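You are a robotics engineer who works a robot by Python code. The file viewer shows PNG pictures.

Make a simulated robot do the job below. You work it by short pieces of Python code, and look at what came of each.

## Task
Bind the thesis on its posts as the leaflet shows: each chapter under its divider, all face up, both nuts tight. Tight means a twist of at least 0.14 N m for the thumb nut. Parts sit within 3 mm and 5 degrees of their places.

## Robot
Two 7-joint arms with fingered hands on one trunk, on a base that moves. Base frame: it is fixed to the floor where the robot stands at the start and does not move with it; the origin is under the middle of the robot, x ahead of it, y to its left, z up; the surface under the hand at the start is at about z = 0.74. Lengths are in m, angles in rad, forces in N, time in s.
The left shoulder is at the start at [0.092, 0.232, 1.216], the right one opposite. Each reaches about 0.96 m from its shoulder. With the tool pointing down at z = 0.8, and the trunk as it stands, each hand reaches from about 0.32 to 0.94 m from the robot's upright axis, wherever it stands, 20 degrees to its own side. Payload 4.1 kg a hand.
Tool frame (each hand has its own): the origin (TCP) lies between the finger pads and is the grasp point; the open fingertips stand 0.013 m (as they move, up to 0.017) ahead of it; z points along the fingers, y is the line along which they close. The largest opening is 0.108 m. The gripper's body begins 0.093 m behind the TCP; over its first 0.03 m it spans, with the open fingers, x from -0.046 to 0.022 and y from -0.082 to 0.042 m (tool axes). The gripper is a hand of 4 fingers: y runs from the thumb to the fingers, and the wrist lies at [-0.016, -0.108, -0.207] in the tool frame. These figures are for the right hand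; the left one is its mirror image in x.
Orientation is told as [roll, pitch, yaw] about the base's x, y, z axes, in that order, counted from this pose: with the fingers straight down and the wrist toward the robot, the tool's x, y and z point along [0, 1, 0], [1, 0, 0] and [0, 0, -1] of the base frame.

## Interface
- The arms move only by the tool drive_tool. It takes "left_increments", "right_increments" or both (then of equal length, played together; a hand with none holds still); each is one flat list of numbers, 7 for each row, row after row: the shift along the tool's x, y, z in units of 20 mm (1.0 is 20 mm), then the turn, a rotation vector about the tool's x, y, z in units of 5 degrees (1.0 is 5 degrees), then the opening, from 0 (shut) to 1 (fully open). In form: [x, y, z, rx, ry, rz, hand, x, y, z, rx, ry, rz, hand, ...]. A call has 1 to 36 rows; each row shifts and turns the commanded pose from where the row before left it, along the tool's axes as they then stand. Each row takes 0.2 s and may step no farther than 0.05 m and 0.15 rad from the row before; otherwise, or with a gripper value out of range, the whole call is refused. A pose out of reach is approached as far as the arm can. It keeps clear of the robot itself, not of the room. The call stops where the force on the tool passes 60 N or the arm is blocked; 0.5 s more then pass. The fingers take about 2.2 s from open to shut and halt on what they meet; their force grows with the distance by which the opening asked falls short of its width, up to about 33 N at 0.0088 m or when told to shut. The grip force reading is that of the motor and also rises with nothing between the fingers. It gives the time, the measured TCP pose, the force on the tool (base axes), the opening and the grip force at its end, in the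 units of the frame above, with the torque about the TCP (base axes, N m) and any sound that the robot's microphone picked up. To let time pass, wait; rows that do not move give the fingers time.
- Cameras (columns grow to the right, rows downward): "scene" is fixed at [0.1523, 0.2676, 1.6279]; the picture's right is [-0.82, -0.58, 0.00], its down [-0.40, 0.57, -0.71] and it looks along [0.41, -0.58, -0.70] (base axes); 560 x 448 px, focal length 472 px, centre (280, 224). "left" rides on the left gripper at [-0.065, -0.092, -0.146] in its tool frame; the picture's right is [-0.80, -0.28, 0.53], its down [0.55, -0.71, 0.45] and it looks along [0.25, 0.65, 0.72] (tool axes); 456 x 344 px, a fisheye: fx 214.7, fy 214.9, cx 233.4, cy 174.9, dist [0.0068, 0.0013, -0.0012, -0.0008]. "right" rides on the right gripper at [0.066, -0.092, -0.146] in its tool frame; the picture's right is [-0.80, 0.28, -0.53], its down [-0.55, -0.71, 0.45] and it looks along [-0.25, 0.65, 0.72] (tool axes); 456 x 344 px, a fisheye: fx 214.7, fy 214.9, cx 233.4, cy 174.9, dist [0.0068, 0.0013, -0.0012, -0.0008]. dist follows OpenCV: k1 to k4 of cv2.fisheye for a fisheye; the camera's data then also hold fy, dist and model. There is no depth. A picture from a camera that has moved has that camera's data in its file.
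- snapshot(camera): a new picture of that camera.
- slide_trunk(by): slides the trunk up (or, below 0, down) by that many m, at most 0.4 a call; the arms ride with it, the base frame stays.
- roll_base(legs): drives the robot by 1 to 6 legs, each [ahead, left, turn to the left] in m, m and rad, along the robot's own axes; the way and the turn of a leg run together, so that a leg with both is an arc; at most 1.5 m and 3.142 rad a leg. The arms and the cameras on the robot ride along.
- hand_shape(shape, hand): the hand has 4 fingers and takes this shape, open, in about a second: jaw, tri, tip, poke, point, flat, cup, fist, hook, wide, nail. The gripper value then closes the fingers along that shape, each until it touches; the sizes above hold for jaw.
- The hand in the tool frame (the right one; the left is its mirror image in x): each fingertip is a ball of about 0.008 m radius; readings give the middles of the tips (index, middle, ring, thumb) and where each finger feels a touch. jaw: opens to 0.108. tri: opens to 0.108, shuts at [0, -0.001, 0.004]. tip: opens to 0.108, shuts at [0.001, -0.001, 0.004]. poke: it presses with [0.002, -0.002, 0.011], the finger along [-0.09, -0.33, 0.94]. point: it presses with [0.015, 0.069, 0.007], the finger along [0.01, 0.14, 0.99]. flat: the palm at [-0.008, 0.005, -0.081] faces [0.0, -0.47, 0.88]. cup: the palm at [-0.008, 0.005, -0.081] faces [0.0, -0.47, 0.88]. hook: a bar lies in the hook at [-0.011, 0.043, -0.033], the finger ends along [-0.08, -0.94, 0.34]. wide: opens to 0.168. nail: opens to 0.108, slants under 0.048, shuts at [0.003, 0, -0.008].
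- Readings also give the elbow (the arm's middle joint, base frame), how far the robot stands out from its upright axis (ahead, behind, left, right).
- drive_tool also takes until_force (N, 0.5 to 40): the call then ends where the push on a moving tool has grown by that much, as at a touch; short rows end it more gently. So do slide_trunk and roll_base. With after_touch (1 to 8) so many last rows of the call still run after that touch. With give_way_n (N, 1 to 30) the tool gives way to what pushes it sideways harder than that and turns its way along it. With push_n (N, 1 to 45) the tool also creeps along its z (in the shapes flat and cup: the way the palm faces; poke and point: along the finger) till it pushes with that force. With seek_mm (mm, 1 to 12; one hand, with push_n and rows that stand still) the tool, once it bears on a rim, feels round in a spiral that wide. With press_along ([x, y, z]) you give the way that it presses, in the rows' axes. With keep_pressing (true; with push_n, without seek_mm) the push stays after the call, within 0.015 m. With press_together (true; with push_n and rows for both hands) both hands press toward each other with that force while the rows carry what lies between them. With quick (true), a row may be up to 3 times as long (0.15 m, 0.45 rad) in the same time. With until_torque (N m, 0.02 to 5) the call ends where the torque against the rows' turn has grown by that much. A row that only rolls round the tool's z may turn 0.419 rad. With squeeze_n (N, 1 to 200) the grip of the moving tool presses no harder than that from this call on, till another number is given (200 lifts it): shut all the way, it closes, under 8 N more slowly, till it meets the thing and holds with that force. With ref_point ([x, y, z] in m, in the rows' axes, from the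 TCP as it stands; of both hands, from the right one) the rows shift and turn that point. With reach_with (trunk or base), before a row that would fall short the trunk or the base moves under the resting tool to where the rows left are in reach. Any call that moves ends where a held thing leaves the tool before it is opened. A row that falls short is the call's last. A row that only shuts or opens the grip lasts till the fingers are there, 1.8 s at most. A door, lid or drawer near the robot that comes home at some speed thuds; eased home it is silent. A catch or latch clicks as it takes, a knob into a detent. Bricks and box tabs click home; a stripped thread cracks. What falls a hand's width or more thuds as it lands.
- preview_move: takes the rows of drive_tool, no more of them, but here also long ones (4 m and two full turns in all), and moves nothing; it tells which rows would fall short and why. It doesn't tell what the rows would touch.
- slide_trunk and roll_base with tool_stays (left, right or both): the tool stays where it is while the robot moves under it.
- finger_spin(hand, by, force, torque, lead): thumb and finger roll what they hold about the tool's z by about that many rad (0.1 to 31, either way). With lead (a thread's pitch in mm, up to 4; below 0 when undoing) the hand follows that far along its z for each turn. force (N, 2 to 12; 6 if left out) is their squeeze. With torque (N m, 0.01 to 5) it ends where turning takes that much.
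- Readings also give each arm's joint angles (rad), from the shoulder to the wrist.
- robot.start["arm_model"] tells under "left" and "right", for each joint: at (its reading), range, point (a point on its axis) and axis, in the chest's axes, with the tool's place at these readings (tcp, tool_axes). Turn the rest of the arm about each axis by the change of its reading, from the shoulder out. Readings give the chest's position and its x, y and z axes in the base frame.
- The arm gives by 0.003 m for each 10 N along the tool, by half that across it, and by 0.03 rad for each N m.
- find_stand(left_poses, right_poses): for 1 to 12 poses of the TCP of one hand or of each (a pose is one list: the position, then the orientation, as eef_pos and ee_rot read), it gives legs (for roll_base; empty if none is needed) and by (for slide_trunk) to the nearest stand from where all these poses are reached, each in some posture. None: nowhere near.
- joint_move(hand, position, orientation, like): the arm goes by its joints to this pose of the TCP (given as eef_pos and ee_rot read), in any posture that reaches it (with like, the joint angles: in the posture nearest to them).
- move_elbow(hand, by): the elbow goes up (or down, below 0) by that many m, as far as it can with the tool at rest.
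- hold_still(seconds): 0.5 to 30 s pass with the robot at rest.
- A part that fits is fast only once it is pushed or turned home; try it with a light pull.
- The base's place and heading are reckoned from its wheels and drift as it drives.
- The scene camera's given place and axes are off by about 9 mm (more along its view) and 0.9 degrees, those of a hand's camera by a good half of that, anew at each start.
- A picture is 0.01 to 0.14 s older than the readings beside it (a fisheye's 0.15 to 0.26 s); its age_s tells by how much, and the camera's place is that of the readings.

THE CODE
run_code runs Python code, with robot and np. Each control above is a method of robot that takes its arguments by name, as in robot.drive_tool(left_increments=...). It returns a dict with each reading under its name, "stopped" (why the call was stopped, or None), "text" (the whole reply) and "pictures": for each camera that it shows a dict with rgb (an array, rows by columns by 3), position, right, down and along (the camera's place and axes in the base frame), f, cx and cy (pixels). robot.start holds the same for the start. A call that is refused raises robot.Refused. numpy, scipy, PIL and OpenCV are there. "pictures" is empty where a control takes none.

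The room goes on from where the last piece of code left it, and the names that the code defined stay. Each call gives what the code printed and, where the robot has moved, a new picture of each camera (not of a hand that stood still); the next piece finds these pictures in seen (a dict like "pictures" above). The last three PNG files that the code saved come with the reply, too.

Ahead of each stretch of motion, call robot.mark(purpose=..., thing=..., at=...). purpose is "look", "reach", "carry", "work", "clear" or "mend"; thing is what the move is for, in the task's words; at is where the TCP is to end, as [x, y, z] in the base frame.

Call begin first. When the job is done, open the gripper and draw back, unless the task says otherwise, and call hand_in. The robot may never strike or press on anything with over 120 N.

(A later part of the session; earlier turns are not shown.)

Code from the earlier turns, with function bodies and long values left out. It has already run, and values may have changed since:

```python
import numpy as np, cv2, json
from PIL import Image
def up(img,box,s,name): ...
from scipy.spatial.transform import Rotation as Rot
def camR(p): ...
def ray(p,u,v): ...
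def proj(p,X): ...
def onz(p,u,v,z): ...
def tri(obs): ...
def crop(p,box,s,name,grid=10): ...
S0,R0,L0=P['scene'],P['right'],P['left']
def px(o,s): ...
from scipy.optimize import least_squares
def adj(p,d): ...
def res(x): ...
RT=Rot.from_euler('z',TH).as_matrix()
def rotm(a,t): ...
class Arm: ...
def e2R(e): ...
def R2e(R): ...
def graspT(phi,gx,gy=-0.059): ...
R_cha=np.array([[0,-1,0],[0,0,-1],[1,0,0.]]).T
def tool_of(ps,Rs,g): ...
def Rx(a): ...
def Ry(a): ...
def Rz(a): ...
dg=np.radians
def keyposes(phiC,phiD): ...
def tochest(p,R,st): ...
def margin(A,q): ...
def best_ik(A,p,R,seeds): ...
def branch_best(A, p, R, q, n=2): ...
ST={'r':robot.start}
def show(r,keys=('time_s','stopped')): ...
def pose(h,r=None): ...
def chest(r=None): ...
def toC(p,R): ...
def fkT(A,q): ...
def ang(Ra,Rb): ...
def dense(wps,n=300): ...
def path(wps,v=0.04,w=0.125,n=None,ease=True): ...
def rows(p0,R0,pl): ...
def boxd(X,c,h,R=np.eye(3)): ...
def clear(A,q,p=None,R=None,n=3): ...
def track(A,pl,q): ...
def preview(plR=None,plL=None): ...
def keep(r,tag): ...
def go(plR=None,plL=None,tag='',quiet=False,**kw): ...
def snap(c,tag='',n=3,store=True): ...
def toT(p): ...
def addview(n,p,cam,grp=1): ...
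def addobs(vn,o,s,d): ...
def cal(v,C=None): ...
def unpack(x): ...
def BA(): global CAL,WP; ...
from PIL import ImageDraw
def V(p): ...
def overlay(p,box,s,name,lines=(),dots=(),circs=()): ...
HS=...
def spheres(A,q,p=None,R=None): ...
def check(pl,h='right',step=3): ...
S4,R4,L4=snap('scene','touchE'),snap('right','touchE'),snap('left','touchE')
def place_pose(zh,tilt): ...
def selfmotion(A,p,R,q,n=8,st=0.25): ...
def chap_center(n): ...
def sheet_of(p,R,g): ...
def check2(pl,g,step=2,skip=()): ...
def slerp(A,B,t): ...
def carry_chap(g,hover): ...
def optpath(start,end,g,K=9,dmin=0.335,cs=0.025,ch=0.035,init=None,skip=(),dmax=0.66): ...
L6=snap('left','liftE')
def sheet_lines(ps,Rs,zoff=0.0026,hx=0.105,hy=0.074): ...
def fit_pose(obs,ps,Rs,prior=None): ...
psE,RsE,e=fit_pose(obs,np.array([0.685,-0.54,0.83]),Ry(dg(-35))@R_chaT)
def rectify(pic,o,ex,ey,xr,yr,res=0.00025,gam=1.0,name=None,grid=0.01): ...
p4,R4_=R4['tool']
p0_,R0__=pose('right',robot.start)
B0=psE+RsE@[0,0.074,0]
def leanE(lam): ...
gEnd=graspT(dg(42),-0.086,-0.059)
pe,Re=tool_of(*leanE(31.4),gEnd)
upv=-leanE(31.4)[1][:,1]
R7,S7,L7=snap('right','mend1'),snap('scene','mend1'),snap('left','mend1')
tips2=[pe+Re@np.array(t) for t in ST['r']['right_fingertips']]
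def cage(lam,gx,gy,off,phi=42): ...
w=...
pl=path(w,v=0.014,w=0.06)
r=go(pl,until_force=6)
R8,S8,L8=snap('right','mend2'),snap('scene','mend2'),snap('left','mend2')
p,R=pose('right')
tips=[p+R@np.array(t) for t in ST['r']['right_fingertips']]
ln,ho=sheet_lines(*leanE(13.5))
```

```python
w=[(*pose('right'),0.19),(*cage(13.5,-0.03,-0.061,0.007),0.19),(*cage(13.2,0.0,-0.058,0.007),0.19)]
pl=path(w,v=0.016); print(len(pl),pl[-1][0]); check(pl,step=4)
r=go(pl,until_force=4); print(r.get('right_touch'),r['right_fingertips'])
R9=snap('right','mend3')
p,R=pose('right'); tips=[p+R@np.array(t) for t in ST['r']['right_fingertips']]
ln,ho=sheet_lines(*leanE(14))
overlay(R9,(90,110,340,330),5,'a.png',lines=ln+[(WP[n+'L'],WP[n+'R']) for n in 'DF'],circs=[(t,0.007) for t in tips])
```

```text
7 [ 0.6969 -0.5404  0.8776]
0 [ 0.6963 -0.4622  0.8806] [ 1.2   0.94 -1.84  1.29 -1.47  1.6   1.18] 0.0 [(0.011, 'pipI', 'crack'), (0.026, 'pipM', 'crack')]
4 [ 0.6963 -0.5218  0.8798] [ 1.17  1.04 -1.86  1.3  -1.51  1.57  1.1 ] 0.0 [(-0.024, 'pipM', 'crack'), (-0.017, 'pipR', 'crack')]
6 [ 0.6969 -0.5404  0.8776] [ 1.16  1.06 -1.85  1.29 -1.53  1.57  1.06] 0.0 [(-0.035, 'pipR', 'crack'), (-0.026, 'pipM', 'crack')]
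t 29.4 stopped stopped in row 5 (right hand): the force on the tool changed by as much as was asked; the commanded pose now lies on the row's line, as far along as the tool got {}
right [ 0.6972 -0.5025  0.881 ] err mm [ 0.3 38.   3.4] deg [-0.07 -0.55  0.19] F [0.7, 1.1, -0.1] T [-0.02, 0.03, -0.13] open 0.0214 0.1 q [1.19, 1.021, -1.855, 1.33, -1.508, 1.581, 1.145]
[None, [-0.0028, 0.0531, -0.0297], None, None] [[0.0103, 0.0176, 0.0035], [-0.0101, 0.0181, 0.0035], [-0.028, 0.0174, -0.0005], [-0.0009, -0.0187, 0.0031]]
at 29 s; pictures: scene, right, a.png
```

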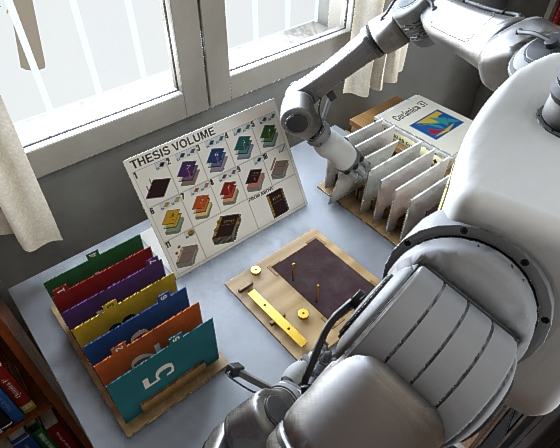

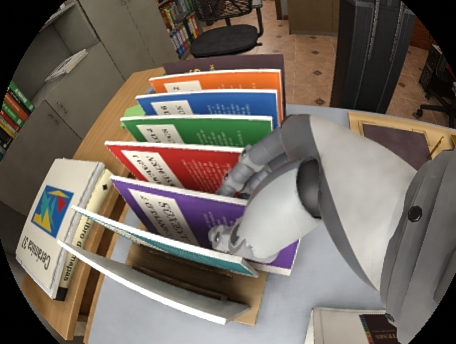

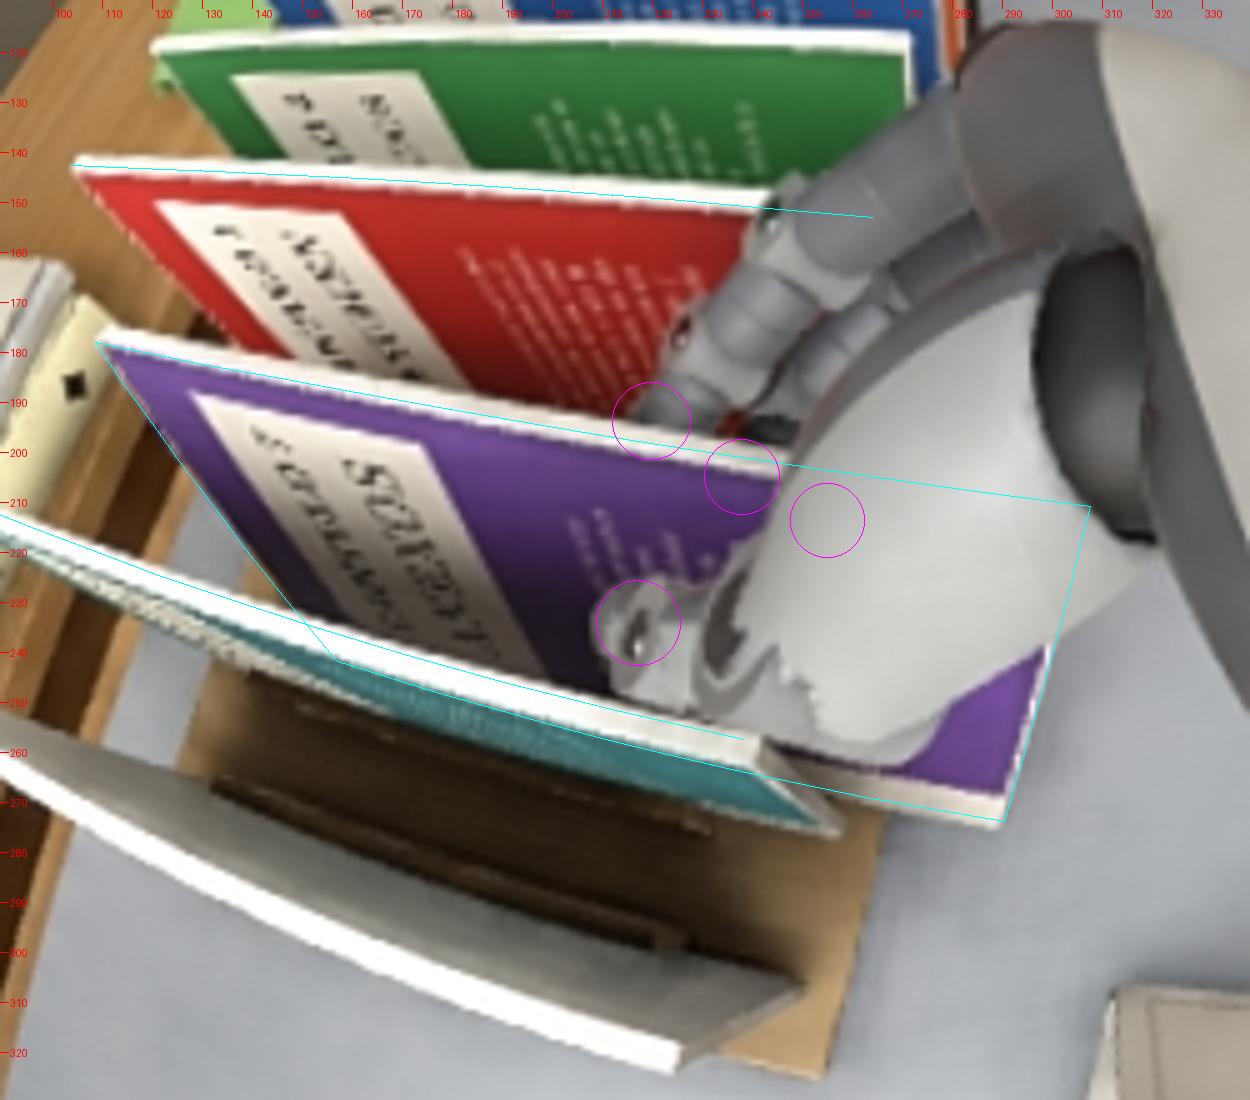

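```python
p,R=pose('right')
Rn=Rz(dg(-1.3))@Ry(-dg(7))@R_cha@graspT(dg(38),0)[1]
w=[(p,R,0.19),(np.array([0.6998,-0.5035,0.8825]),Rn,0.16),(np.array([0.6992,-0.52,0.8825]),Rn,0.16),(np.array([0.699,-0.541,0.8815]),Rn,0.16)]
pl=path(w,v=0.012,w=0.06); print(len(pl))
r=go(pl,until_force=4); print(r.get('right_touch'),r['right_fingertips'])
R9=snap('right','mend3')
p,R=pose('right'); tips=[p+R@np.array(t) for t in ST['r']['right_fingertips']]
ln,ho=sheet_lines(*leanE(12))
overlay(R9,(90,110,340,330),5,'a.png',lines=ln+[(WP[n+'L'],WP[n+'R']) for n in 'DF'],circs=[(t,0.007) for t in tips])
```

```text
8
t 31.9 stopped None {}
right [ 0.6966 -0.5403  0.8809] err mm [-2.4  0.7 -0.6] deg [-0.15  0.24 -0.21] F [1.1, -0.2, 0.5] T [0.0, 0.09, -0.06] open 0.016 0.0 q [1.159, 1.075, -1.845, 1.251, -1.456, 1.613, 0.922]
[None, [-0.0094, 0.0551, -0.0349], None, None] [[0.009, 0.016, 0.0051], [-0.0101, 0.0162, 0.0035], [-0.028, 0.0174, -0.0005], [-0.0004, -0.0165, 0.0033]]
at 32 s; pictures: scene, right, left, a.png
```

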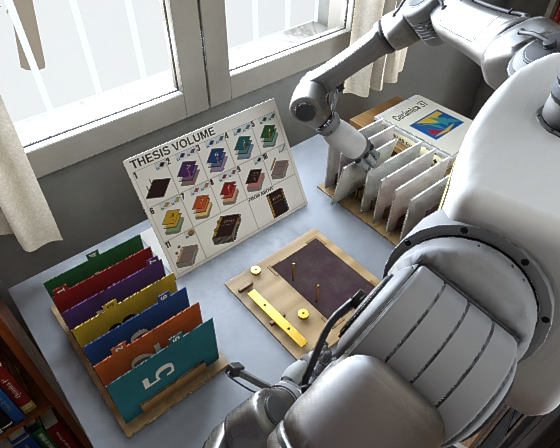

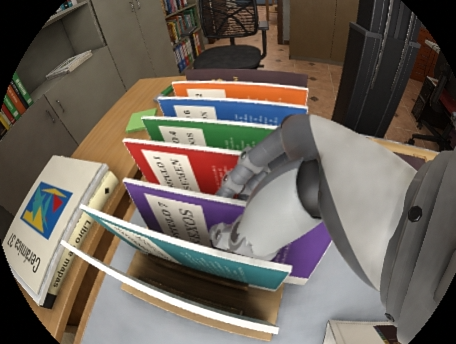

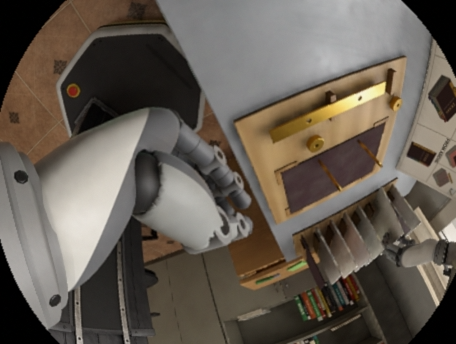

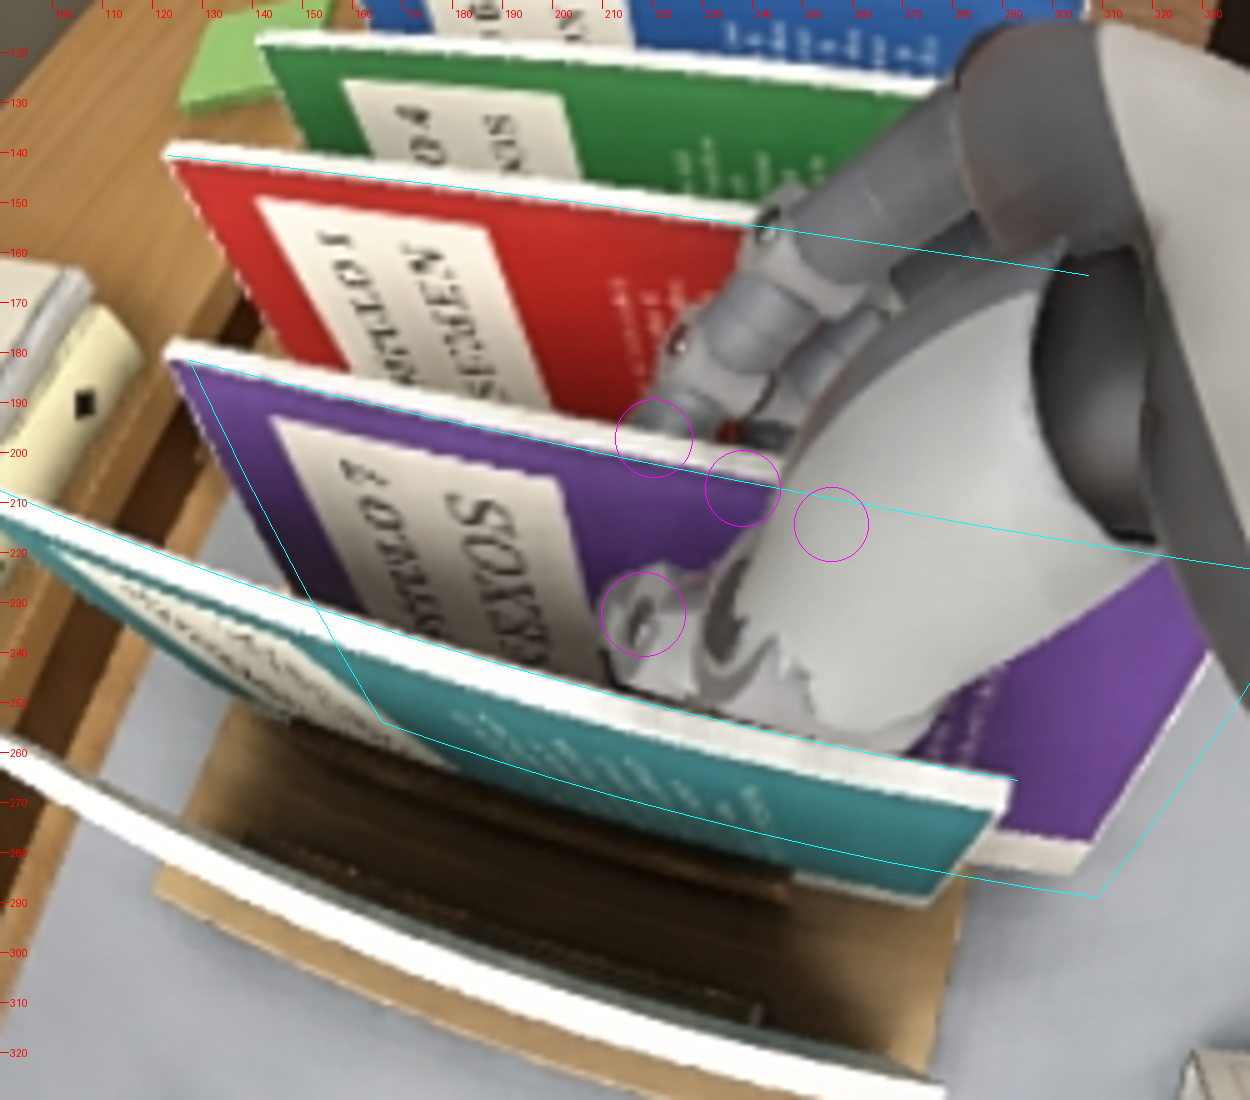

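```python
L9,S9=snap('left','mend3'),snap('scene','mend3')
vR=V(R9); a=px((90,110),5)
crop(L9,(345,170,456,290),9,'b.png'); crop(S9,(312,115,432,225),10,'c.png')
obs=[(vR,(0.105,-0.074,0.0026),a(168,358)),(vR,(-0.105,0.074,0.0026),a(1074,873)),(vR,(0.0,-0.074,0.0026),a(0,0))]
def line_res(v,A,B,uv):
    o,d=ray(v,*uv); n=np.cross(A-o,B-o); n/=np.linalg.norm(n); return n@d*v['f']
def f(x):
    Rr=Rot.from_rotvec(x[3:]).as_matrix()@leanE(12)[1]; ps=leanE(12)[0]+x[:3]; T=lambda *X:ps+Rr@np.array(X)
    r=list(proj(vR,T(0.105,-0.074,0.0026))-a(168,358))+list(proj(vR,T(-0.105,0.074,0.0026))-a(1074,873))
    r+=[line_res(vR,T(0.105,-0.074,.0026),T(-0.105,-0.074,.0026),a(770,481)),line_res(vR,T(0.105,-0.074,.0026),T(0.105,0.074,.0026),a(295,590)),line_res(vR,T(-0.105,-0.074,.0026),T(-0.105,0.074,.0026),a(1212,665))]
    r+=[(T(0.1,0.074,0)[2]-0.747)/0.001,(T(-0.07,0.074,0)[2]-0.747)/0.001]
    return np.array(r)
s=least_squares(f,np.zeros(6),x_scale=0.01); print(s.fun.round(1))
psE=leanE(12)[0]+s.x[:3]; RsE=Rot.from_rotvec(s.x[3:]).as_matrix()@leanE(12)[1]
print(psE,np.degrees(np.arcsin(RsE[2,2])),RsE.T,psE+RsE@[0,-0.074,0],psE+RsE@[0,0.074,0]); print('tcp in sheet',RsE.T@(pose('right')[0]-psE))
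```

```text
[-0.6 -0.4  0.3  0.1  0.2 -0.1  0.3 -0.3 -0.4]
[ 0.7018 -0.5476  0.8194] 10.609453637050827 [[-0.0098 -1.      0.0006]
 [ 0.1841 -0.0024 -0.9829]
 [ 0.9829 -0.0095  0.1841]] [ 0.6882 -0.5474  0.8921] [ 0.7154 -0.5478  0.7467]
tcp in sheet [-0.0072 -0.0614  0.0061]
at 32 s; pictures: b.png, c.png
```

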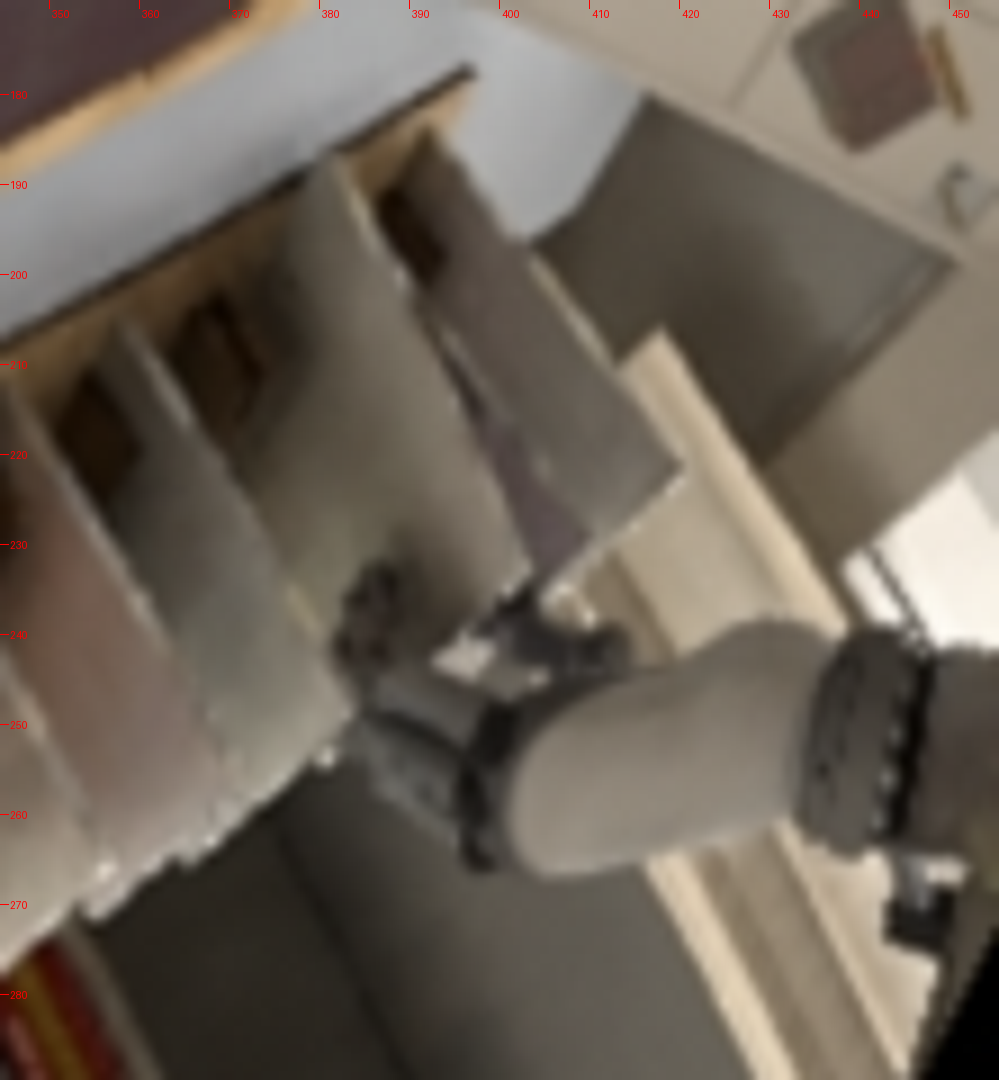

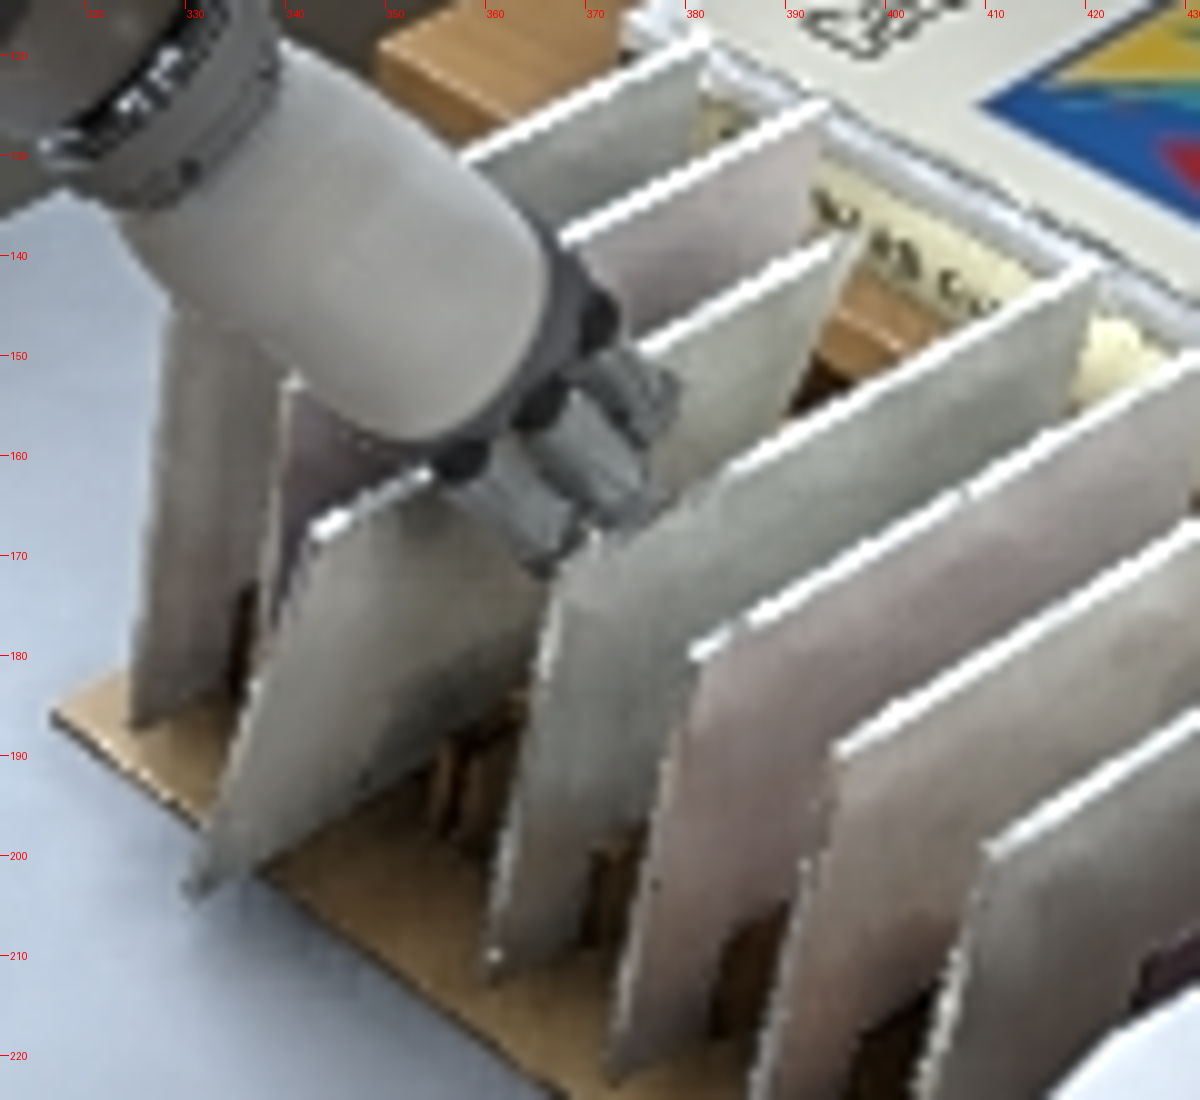

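```python
p,R=pose('right'); pg=p+[0.002,-0.007,-0.0085]
r=go([(p+[0.001,-0.004,-0.003],R,0.148),(pg,R,0.148)]+[(pg,R,0.0)]*3); print(r.get('right_touch'),r['right_fingertips'])
R10=snap('right','grip2')
p,R=pose('right')
r=go(path([(p,R,0),(p+[-0.002,0,0.05],R,0)],v=0.02)+[(p+[-0.002,0,0.05],R,0)]*3); print(r.get('right_touch'),r['right_fingertips']); print(r['text'][-400:])
R11=snap('right','lift2')
crop(R10,(90,110,340,330),5,'a.png'); crop(R11,(90,110,340,330),5,'b.png')
```

```text
t 34.9 stopped None {}
right [ 0.6996 -0.5497  0.8726] err mm [ 1.  -2.3  0.2] deg [0.   0.11 0.11] F [0.1, -0.3, 0.7] T [0.03, 0.1, 0.02] open 0.0001 32.9 q [1.143, 1.068, -1.847, 1.22, -1.463, 1.6, 0.894]
[[0.0092, 0.002, 0.005], [-0.0087, 0.0012, 0.0031], [-0.0269, -0.0002, 0.0015], [0.0007, -0.0045, 0.003]] [[0.0095, 0.0054, 0.0052], [-0.0092, 0.006, 0.0034], [-0.0263, 0.0054, 0.0012], [0.0006, -0.0096, 0.0027]]
t 37.0 stopped None {}
right [ 0.6985 -0.5474  0.9226] err mm [ 0.9  2.3 -0. ] deg [-0.   -0.11 -0.  ] F [-0.3, -0.4, -0.6] T [-0.01, 0.0, 0.0] open 0.0001 32.6 q [1.215, 1.15, -1.834, 1.332, -1.456, 1.665, 0.923]
[[0.0096, 0.0021, 0.0043], [-0.0096, 0.0008, 0.0042], [-0.0264, -0.0015, -0.0004], [0.0012, -0.0034, 0.0032]] [[0.0095, 0.0054, 0.0052], [-0.0107, 0.0057, 0.0044], [-0.0265, 0.0035, -0.0003], [0.0011, -0.0078, 0.0027]]
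-1.834, 1.332, -1.456, 1.665, 0.923]
right_elbow: [0.4324, -0.7146, 1.3024]
right joints allow a turn about the tool's z of: [1.92, -4.189]
trunk travel left (down, up): [-0.816, 0.124]
robot x, y, heading: [0.0872, -0.1897, -0.009]
stands out: [0.658, 0.289, 0.607, 0.602]
chest position: [0.0908, -0.1929, 1.3097]
chest axes: [[1.0, -0.0013, -0.0032], [0.0013, 1.0, 0.0006], [0.0032, -0.0006, 1.0]]
at 37 s; pictures: scene, right, left, a.png, b.png
```

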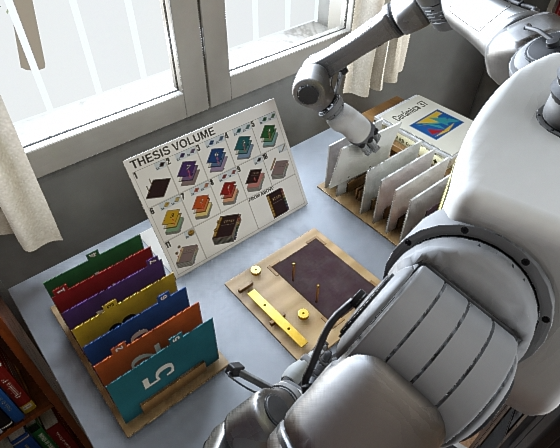

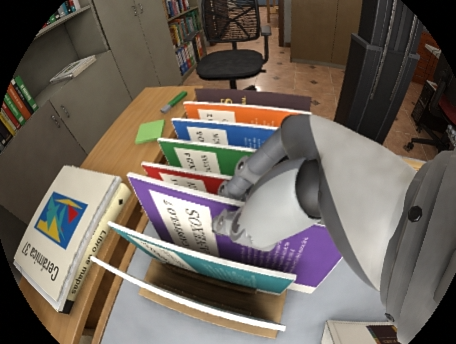

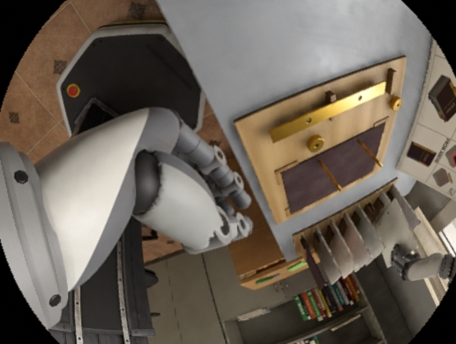

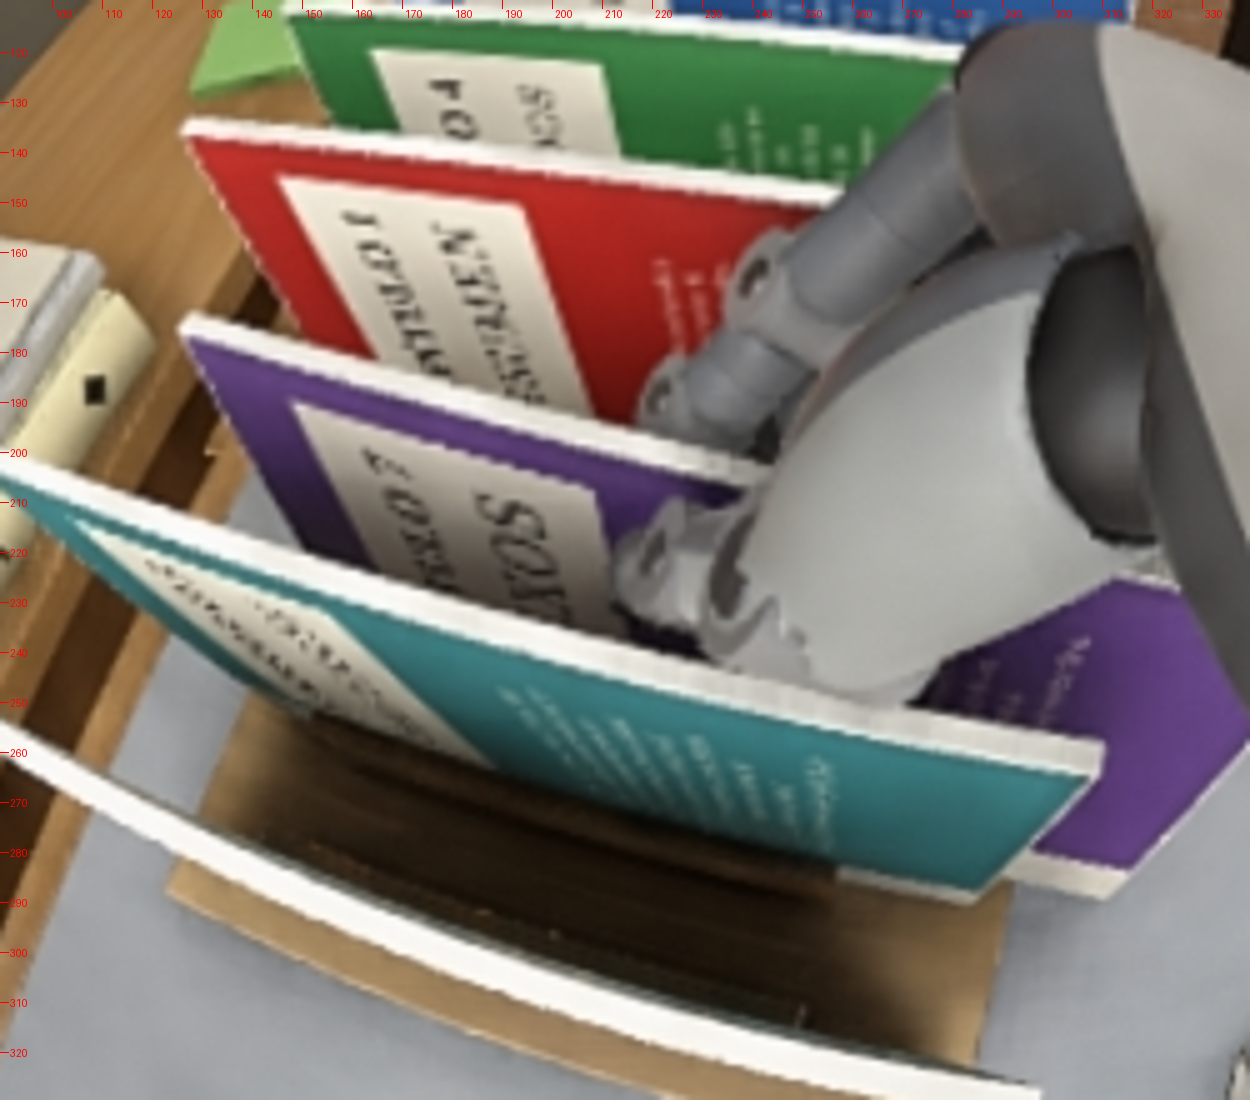

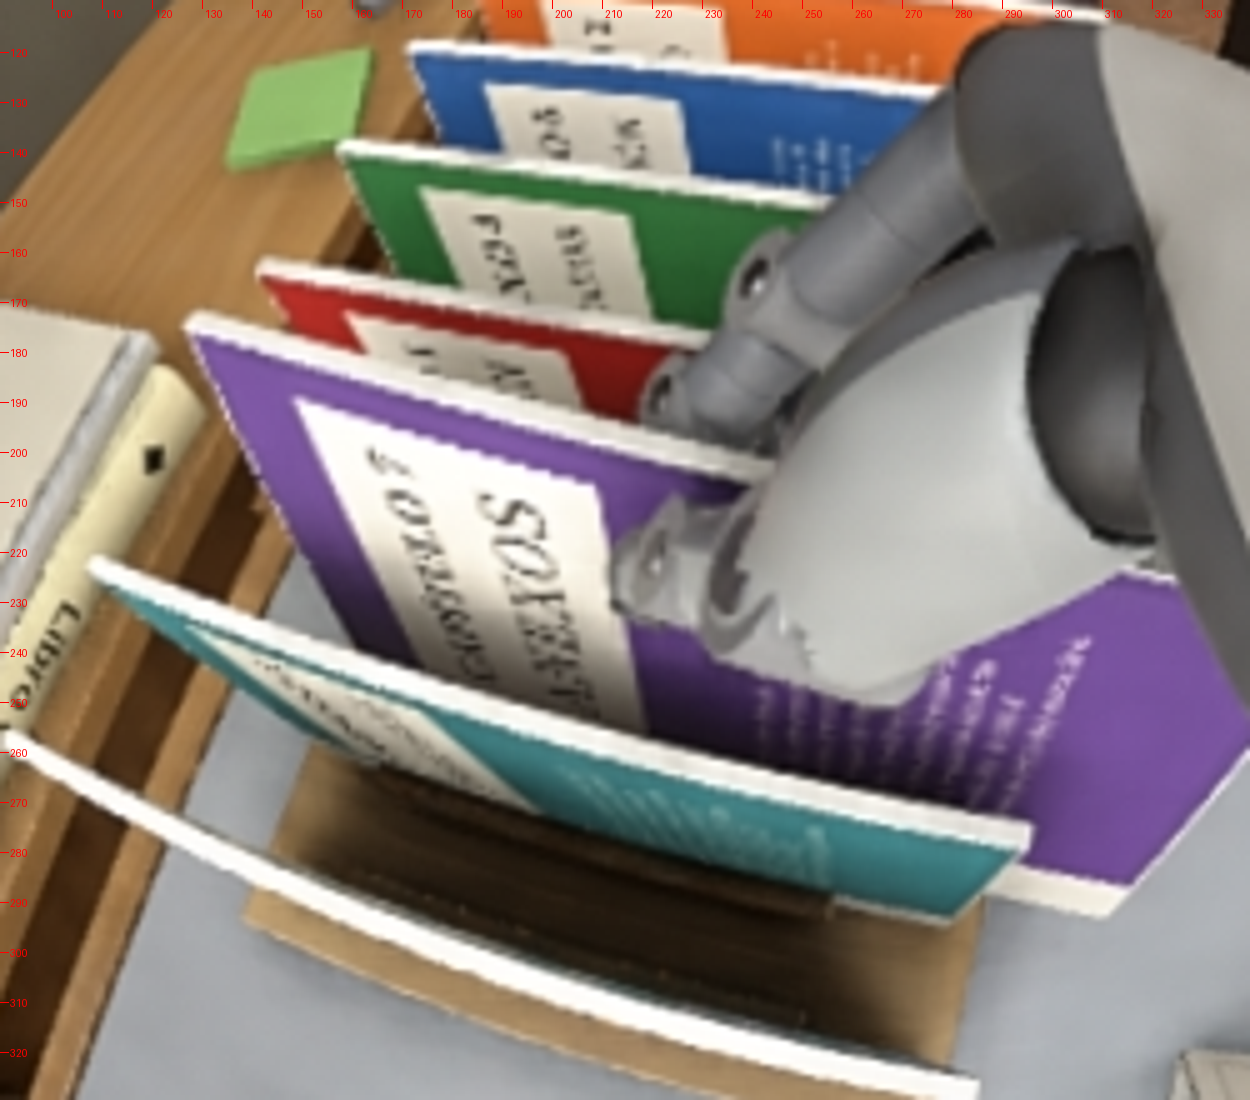

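```python
def fit_sheet(ps,Rs,ptsobs=(),lineobs=(),extra=None):
    def f(x):
        Rr=Rot.from_rotvec(x[3:]).as_matrix()@Rs; T=lambda X:ps+x[:3]+Rr@np.array(X); r=[]
        for v,X,uv in ptsobs: r+=list(proj(v,T(X))-uv)
        for v,A,B,uv in lineobs: r.append(line_res(v,T(A),T(B),uv))
        if extra: r+=list(extra(ps+x[:3],Rr))
        return np.array(r)
    s=least_squares(f,np.zeros(6),x_scale=0.01)
    return ps+s.x[:3],Rot.from_rotvec(s.x[3:]).as_matrix()@Rs,s.fun.round(1)
def grasp_from(ps,Rs,tool=None):
    p,R=tool or pose('right'); return Rs.T@(p-ps),Rs.T@R
def gdesc(g):
    z=g[1][:,2]; phi=np.arctan2(z[0],z[1]); d=Rot.from_matrix(graspT(phi,0)[1].T@g[1]).as_rotvec()
    return 'tcp in sheet mm %s phi %.1f tool-vs-sheet rot(xyz tool) %s'%(np.round(g[0]*1e3,1),np.degrees(phi),np.degrees(d).round(1))
vR=V(R11); a=px((90,110),5); h=0.0026
TF,BF,TS,BS=(0.105,-0.074,h),(-0.105,-0.074,h),(0.105,0.074,h),(-0.105,0.074,h)
ps,Rs,e=fit_sheet(*sheet_of(*pose('right'),graspT(dg(38),0,-0.053)),[(vR,TF,a(186,331)),(vR,BS,a(1108,916))],
  [(vR,TF,BF,a(740,482)),(vR,TF,BF,a(1165,585)),(vR,TF,TS,a(352,645)),(vR,BF,BS,a(1248,745)),(vR,TS,BS,a(975,897))])
g=grasp_from(ps,Rs); print(e,gdesc(g))
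HS.update({'pipI':([0.009,0.036,-0.030],0.010),'pipM':([-0.010,0.041,-0.034],0.010),'pipR':([-0.030,0.037,-0.034],0.010)})
HSc=np.array([v[0] for v in HS.values()]); HSr=np.array([v[1] for v in HS.values()])
hov=tool_of(*place_pose(0.865,dg(5)),g)
p,R=pose('right'); top=(p+[-0.012,0.02,0.125],R)
mid=optpath(top,hov,g,K=8,dmin=0.28,cs=0.035,init=lambda ts:np.array([top[0]*(1-t)+hov[0]*t+np.sin(np.pi*t)*np.array([0.0,0.06,0.04]) for t in ts]))
pl=path([(p,R,0),(p+[-0.006,0.003,0.06],R,0),(*top,0)]+[(*m,0) for m in mid]+[(*hov,0)],v=0.028,w=0.09); print(len(pl)); check2(pl,g); preview(pl)
```

```text
[-0.1  0.2 -0.7  0.9 -0.4  0.7  0.3  0.3  0.9] tcp in sheet mm [  0.4 -53.3  -1. ] phi 38.7 tool-vs-sheet rot(xyz tool) [-0.8 -0.  -5.2]
29
0 [ 0.697 -0.547  0.934] [ 1.22  1.15 -1.83  1.33 -1.45  1.68  0.92] 0.0 [(0.03, 'pipR', 'crack')] sheet [(-0.059, 'crack'), (0.064, 'table')]
2 [ 0.692 -0.544  0.983] [ 1.3   1.23 -1.82  1.43 -1.43  1.75  0.94] 0.0 [(0.08, 'pipR', 'crack')] sheet [(-0.04, 'crack'), (0.094, 'leaf')]
4 [ 0.688 -0.533  1.036] [ 1.38  1.28 -1.8   1.51 -1.4   1.83  0.98] 0.0 [(0.133, 'pipR', 'crack')] sheet [(0.013, 'crack'), (0.119, 'leaf')]
6 [ 0.683 -0.512  1.057] [ 1.44  1.33 -1.78  1.67 -1.44  1.8   1.03] 0.0 [(0.152, 'pipR', 'crack')] sheet [(0.032, 'crack'), (0.133, 'leaf')]
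8 [ 0.679 -0.496  1.059] [ 1.46  1.37 -1.75  1.83 -1.53  1.71  1.07] 0.0 [(0.152, 'pipR', 'crack')] sheet [(0.035, 'crack'), (0.137, 'leaf')]
10 [ 0.674 -0.478  1.059] [ 1.47  1.42 -1.73  1.97 -1.63  1.62  1.1 ] 0.0 [(0.15, 'pipR', 'crack')] sheet [(0.038, 'crack'), (0.133, 'leaf')]
12 [ 0.669 -0.459  1.051] [ 1.45  1.45 -1.7   2.11 -1.74  1.53  1.13] 0.0 [(0.141, 'pipR', 'crack')] sheet [(0.036, 'crack'), (0.118, 'leaf')]
14 [ 0.663 -0.44   1.034] [ 1.4   1.47 -1.68  2.22 -1.88  1.41  1.15] 0.0 [(0.125, 'pipM', 'crack')] sheet [(0.027, 'crack'), (0.092, 'leaf')]
16 [ 0.654 -0.421  1.011] [ 1.32  1.48 -1.67  2.31 -2.06  1.3   1.18] 0.0 [(0.102, 'pipM', 'crack')] sheet [(0.047, 'crack'), (0.061, 'leaf')]
18 [ 0.644 -0.4    0.984] [ 1.21  1.48 -1.66  2.38 -2.28  1.19  1.22] 0.0 [(0.079, 'pipI', 'crack')] sheet [(0.056, 'leaf'), (0.059, 'crack')]
20 [ 0.63  -0.38   0.957] [ 1.06  1.46 -1.63  2.44 -2.54  1.1   1.25] 0.0 [(0.066, 'pipI', 'crack')] sheet [(0.054, 'crack'), (0.061, 'leaf')]
22 [ 0.609 -0.358  0.933] [ 0.89  1.44 -1.59  2.48 -2.82  1.04  1.28] 0.0 [(0.061, 'knI', 'crack')] sheet [(0.064, 'crack'), (0.078, 'leaf')]
24 [ 0.585 -0.336  0.91 ] [ 0.04  1.33 -0.76  2.43 -2.86  0.9   0.81] 0.0 [(0.063, 'knI', 'crack')] sheet [(0.072, 'posts'), (0.094, 'crack')]
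26 [ 0.56  -0.314  0.887] [-0.29  1.14 -0.49  2.33 -2.85  0.66  0.42] 0.0 [(0.064, 'palm', 'crack')] sheet [(0.055, 'posts'), (0.109, 'torso')]
28 [ 0.544 -0.3    0.874] [-0.36  1.08 -0.48  2.26 -2.84  0.5   0.26] 0.0 [(0.055, 'ring', 'crack')] sheet [(0.049, 'posts'), (0.091, 'torso')]
every row is in reach
right fingertips at the last pose, as now bent (base frame): [[0.459, -0.433, 0.87], [0.446, -0.418, 0.867], [0.433, -0.408, 0.867], [0.452, -0.426, 0.883]]
at 37 s; pictures: scene
```

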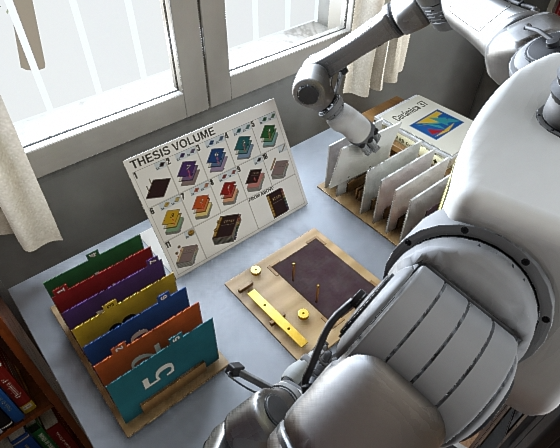

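```python
robot.mark(purpose='carry',thing='chapter 7',at=list(RT@tool_of(*place_pose(0.79,dg(8)),g)[0]))
r=go(pl[:23]); print(r.get('right_touch'),r['right_fingertips'])
R12,S12,L12=snap('right','mid7'),snap('scene','mid7'),snap('left','mid7')
ln,ho=sheet_lines(*sheet_of(*pose('right'),g))
overlay(R12,(90,130,350,330),5,'a.png',lines=ln,dots=ho); overlay(S12,(240,100,420,290),6,'b.png',lines=ln,dots=ho); overlay(L12,(300,130,456,330),6,'c.png',lines=ln,dots=ho)
```

```text
t 42.1 stopped None {}
right [ 0.608  -0.3621  0.9334] err mm [-1.2 -4.   0.7] deg [ 0.17 -0.08 -0.13] F [1.1, -0.4, -0.6] T [-0.05, 0.01, 0.02] open 0.0001 32.7 q [1.009, 1.438, -1.735, 2.499, -2.859, 1.04, 1.36]
[[0.009, 0.0015, 0.0044], [-0.0091, 0.0001, 0.0041], [-0.0276, -0.0005, 0.0001], [0.0012, -0.0043, 0.0029]] [[0.0095, 0.0054, 0.0052], [-0.0097, 0.0059, 0.0037], [-0.0283, 0.0041, 0.0002], [0.0008, -0.0085, 0.0032]]
at 42 s; pictures: scene, right, left, a.png, b.png, c.png
```

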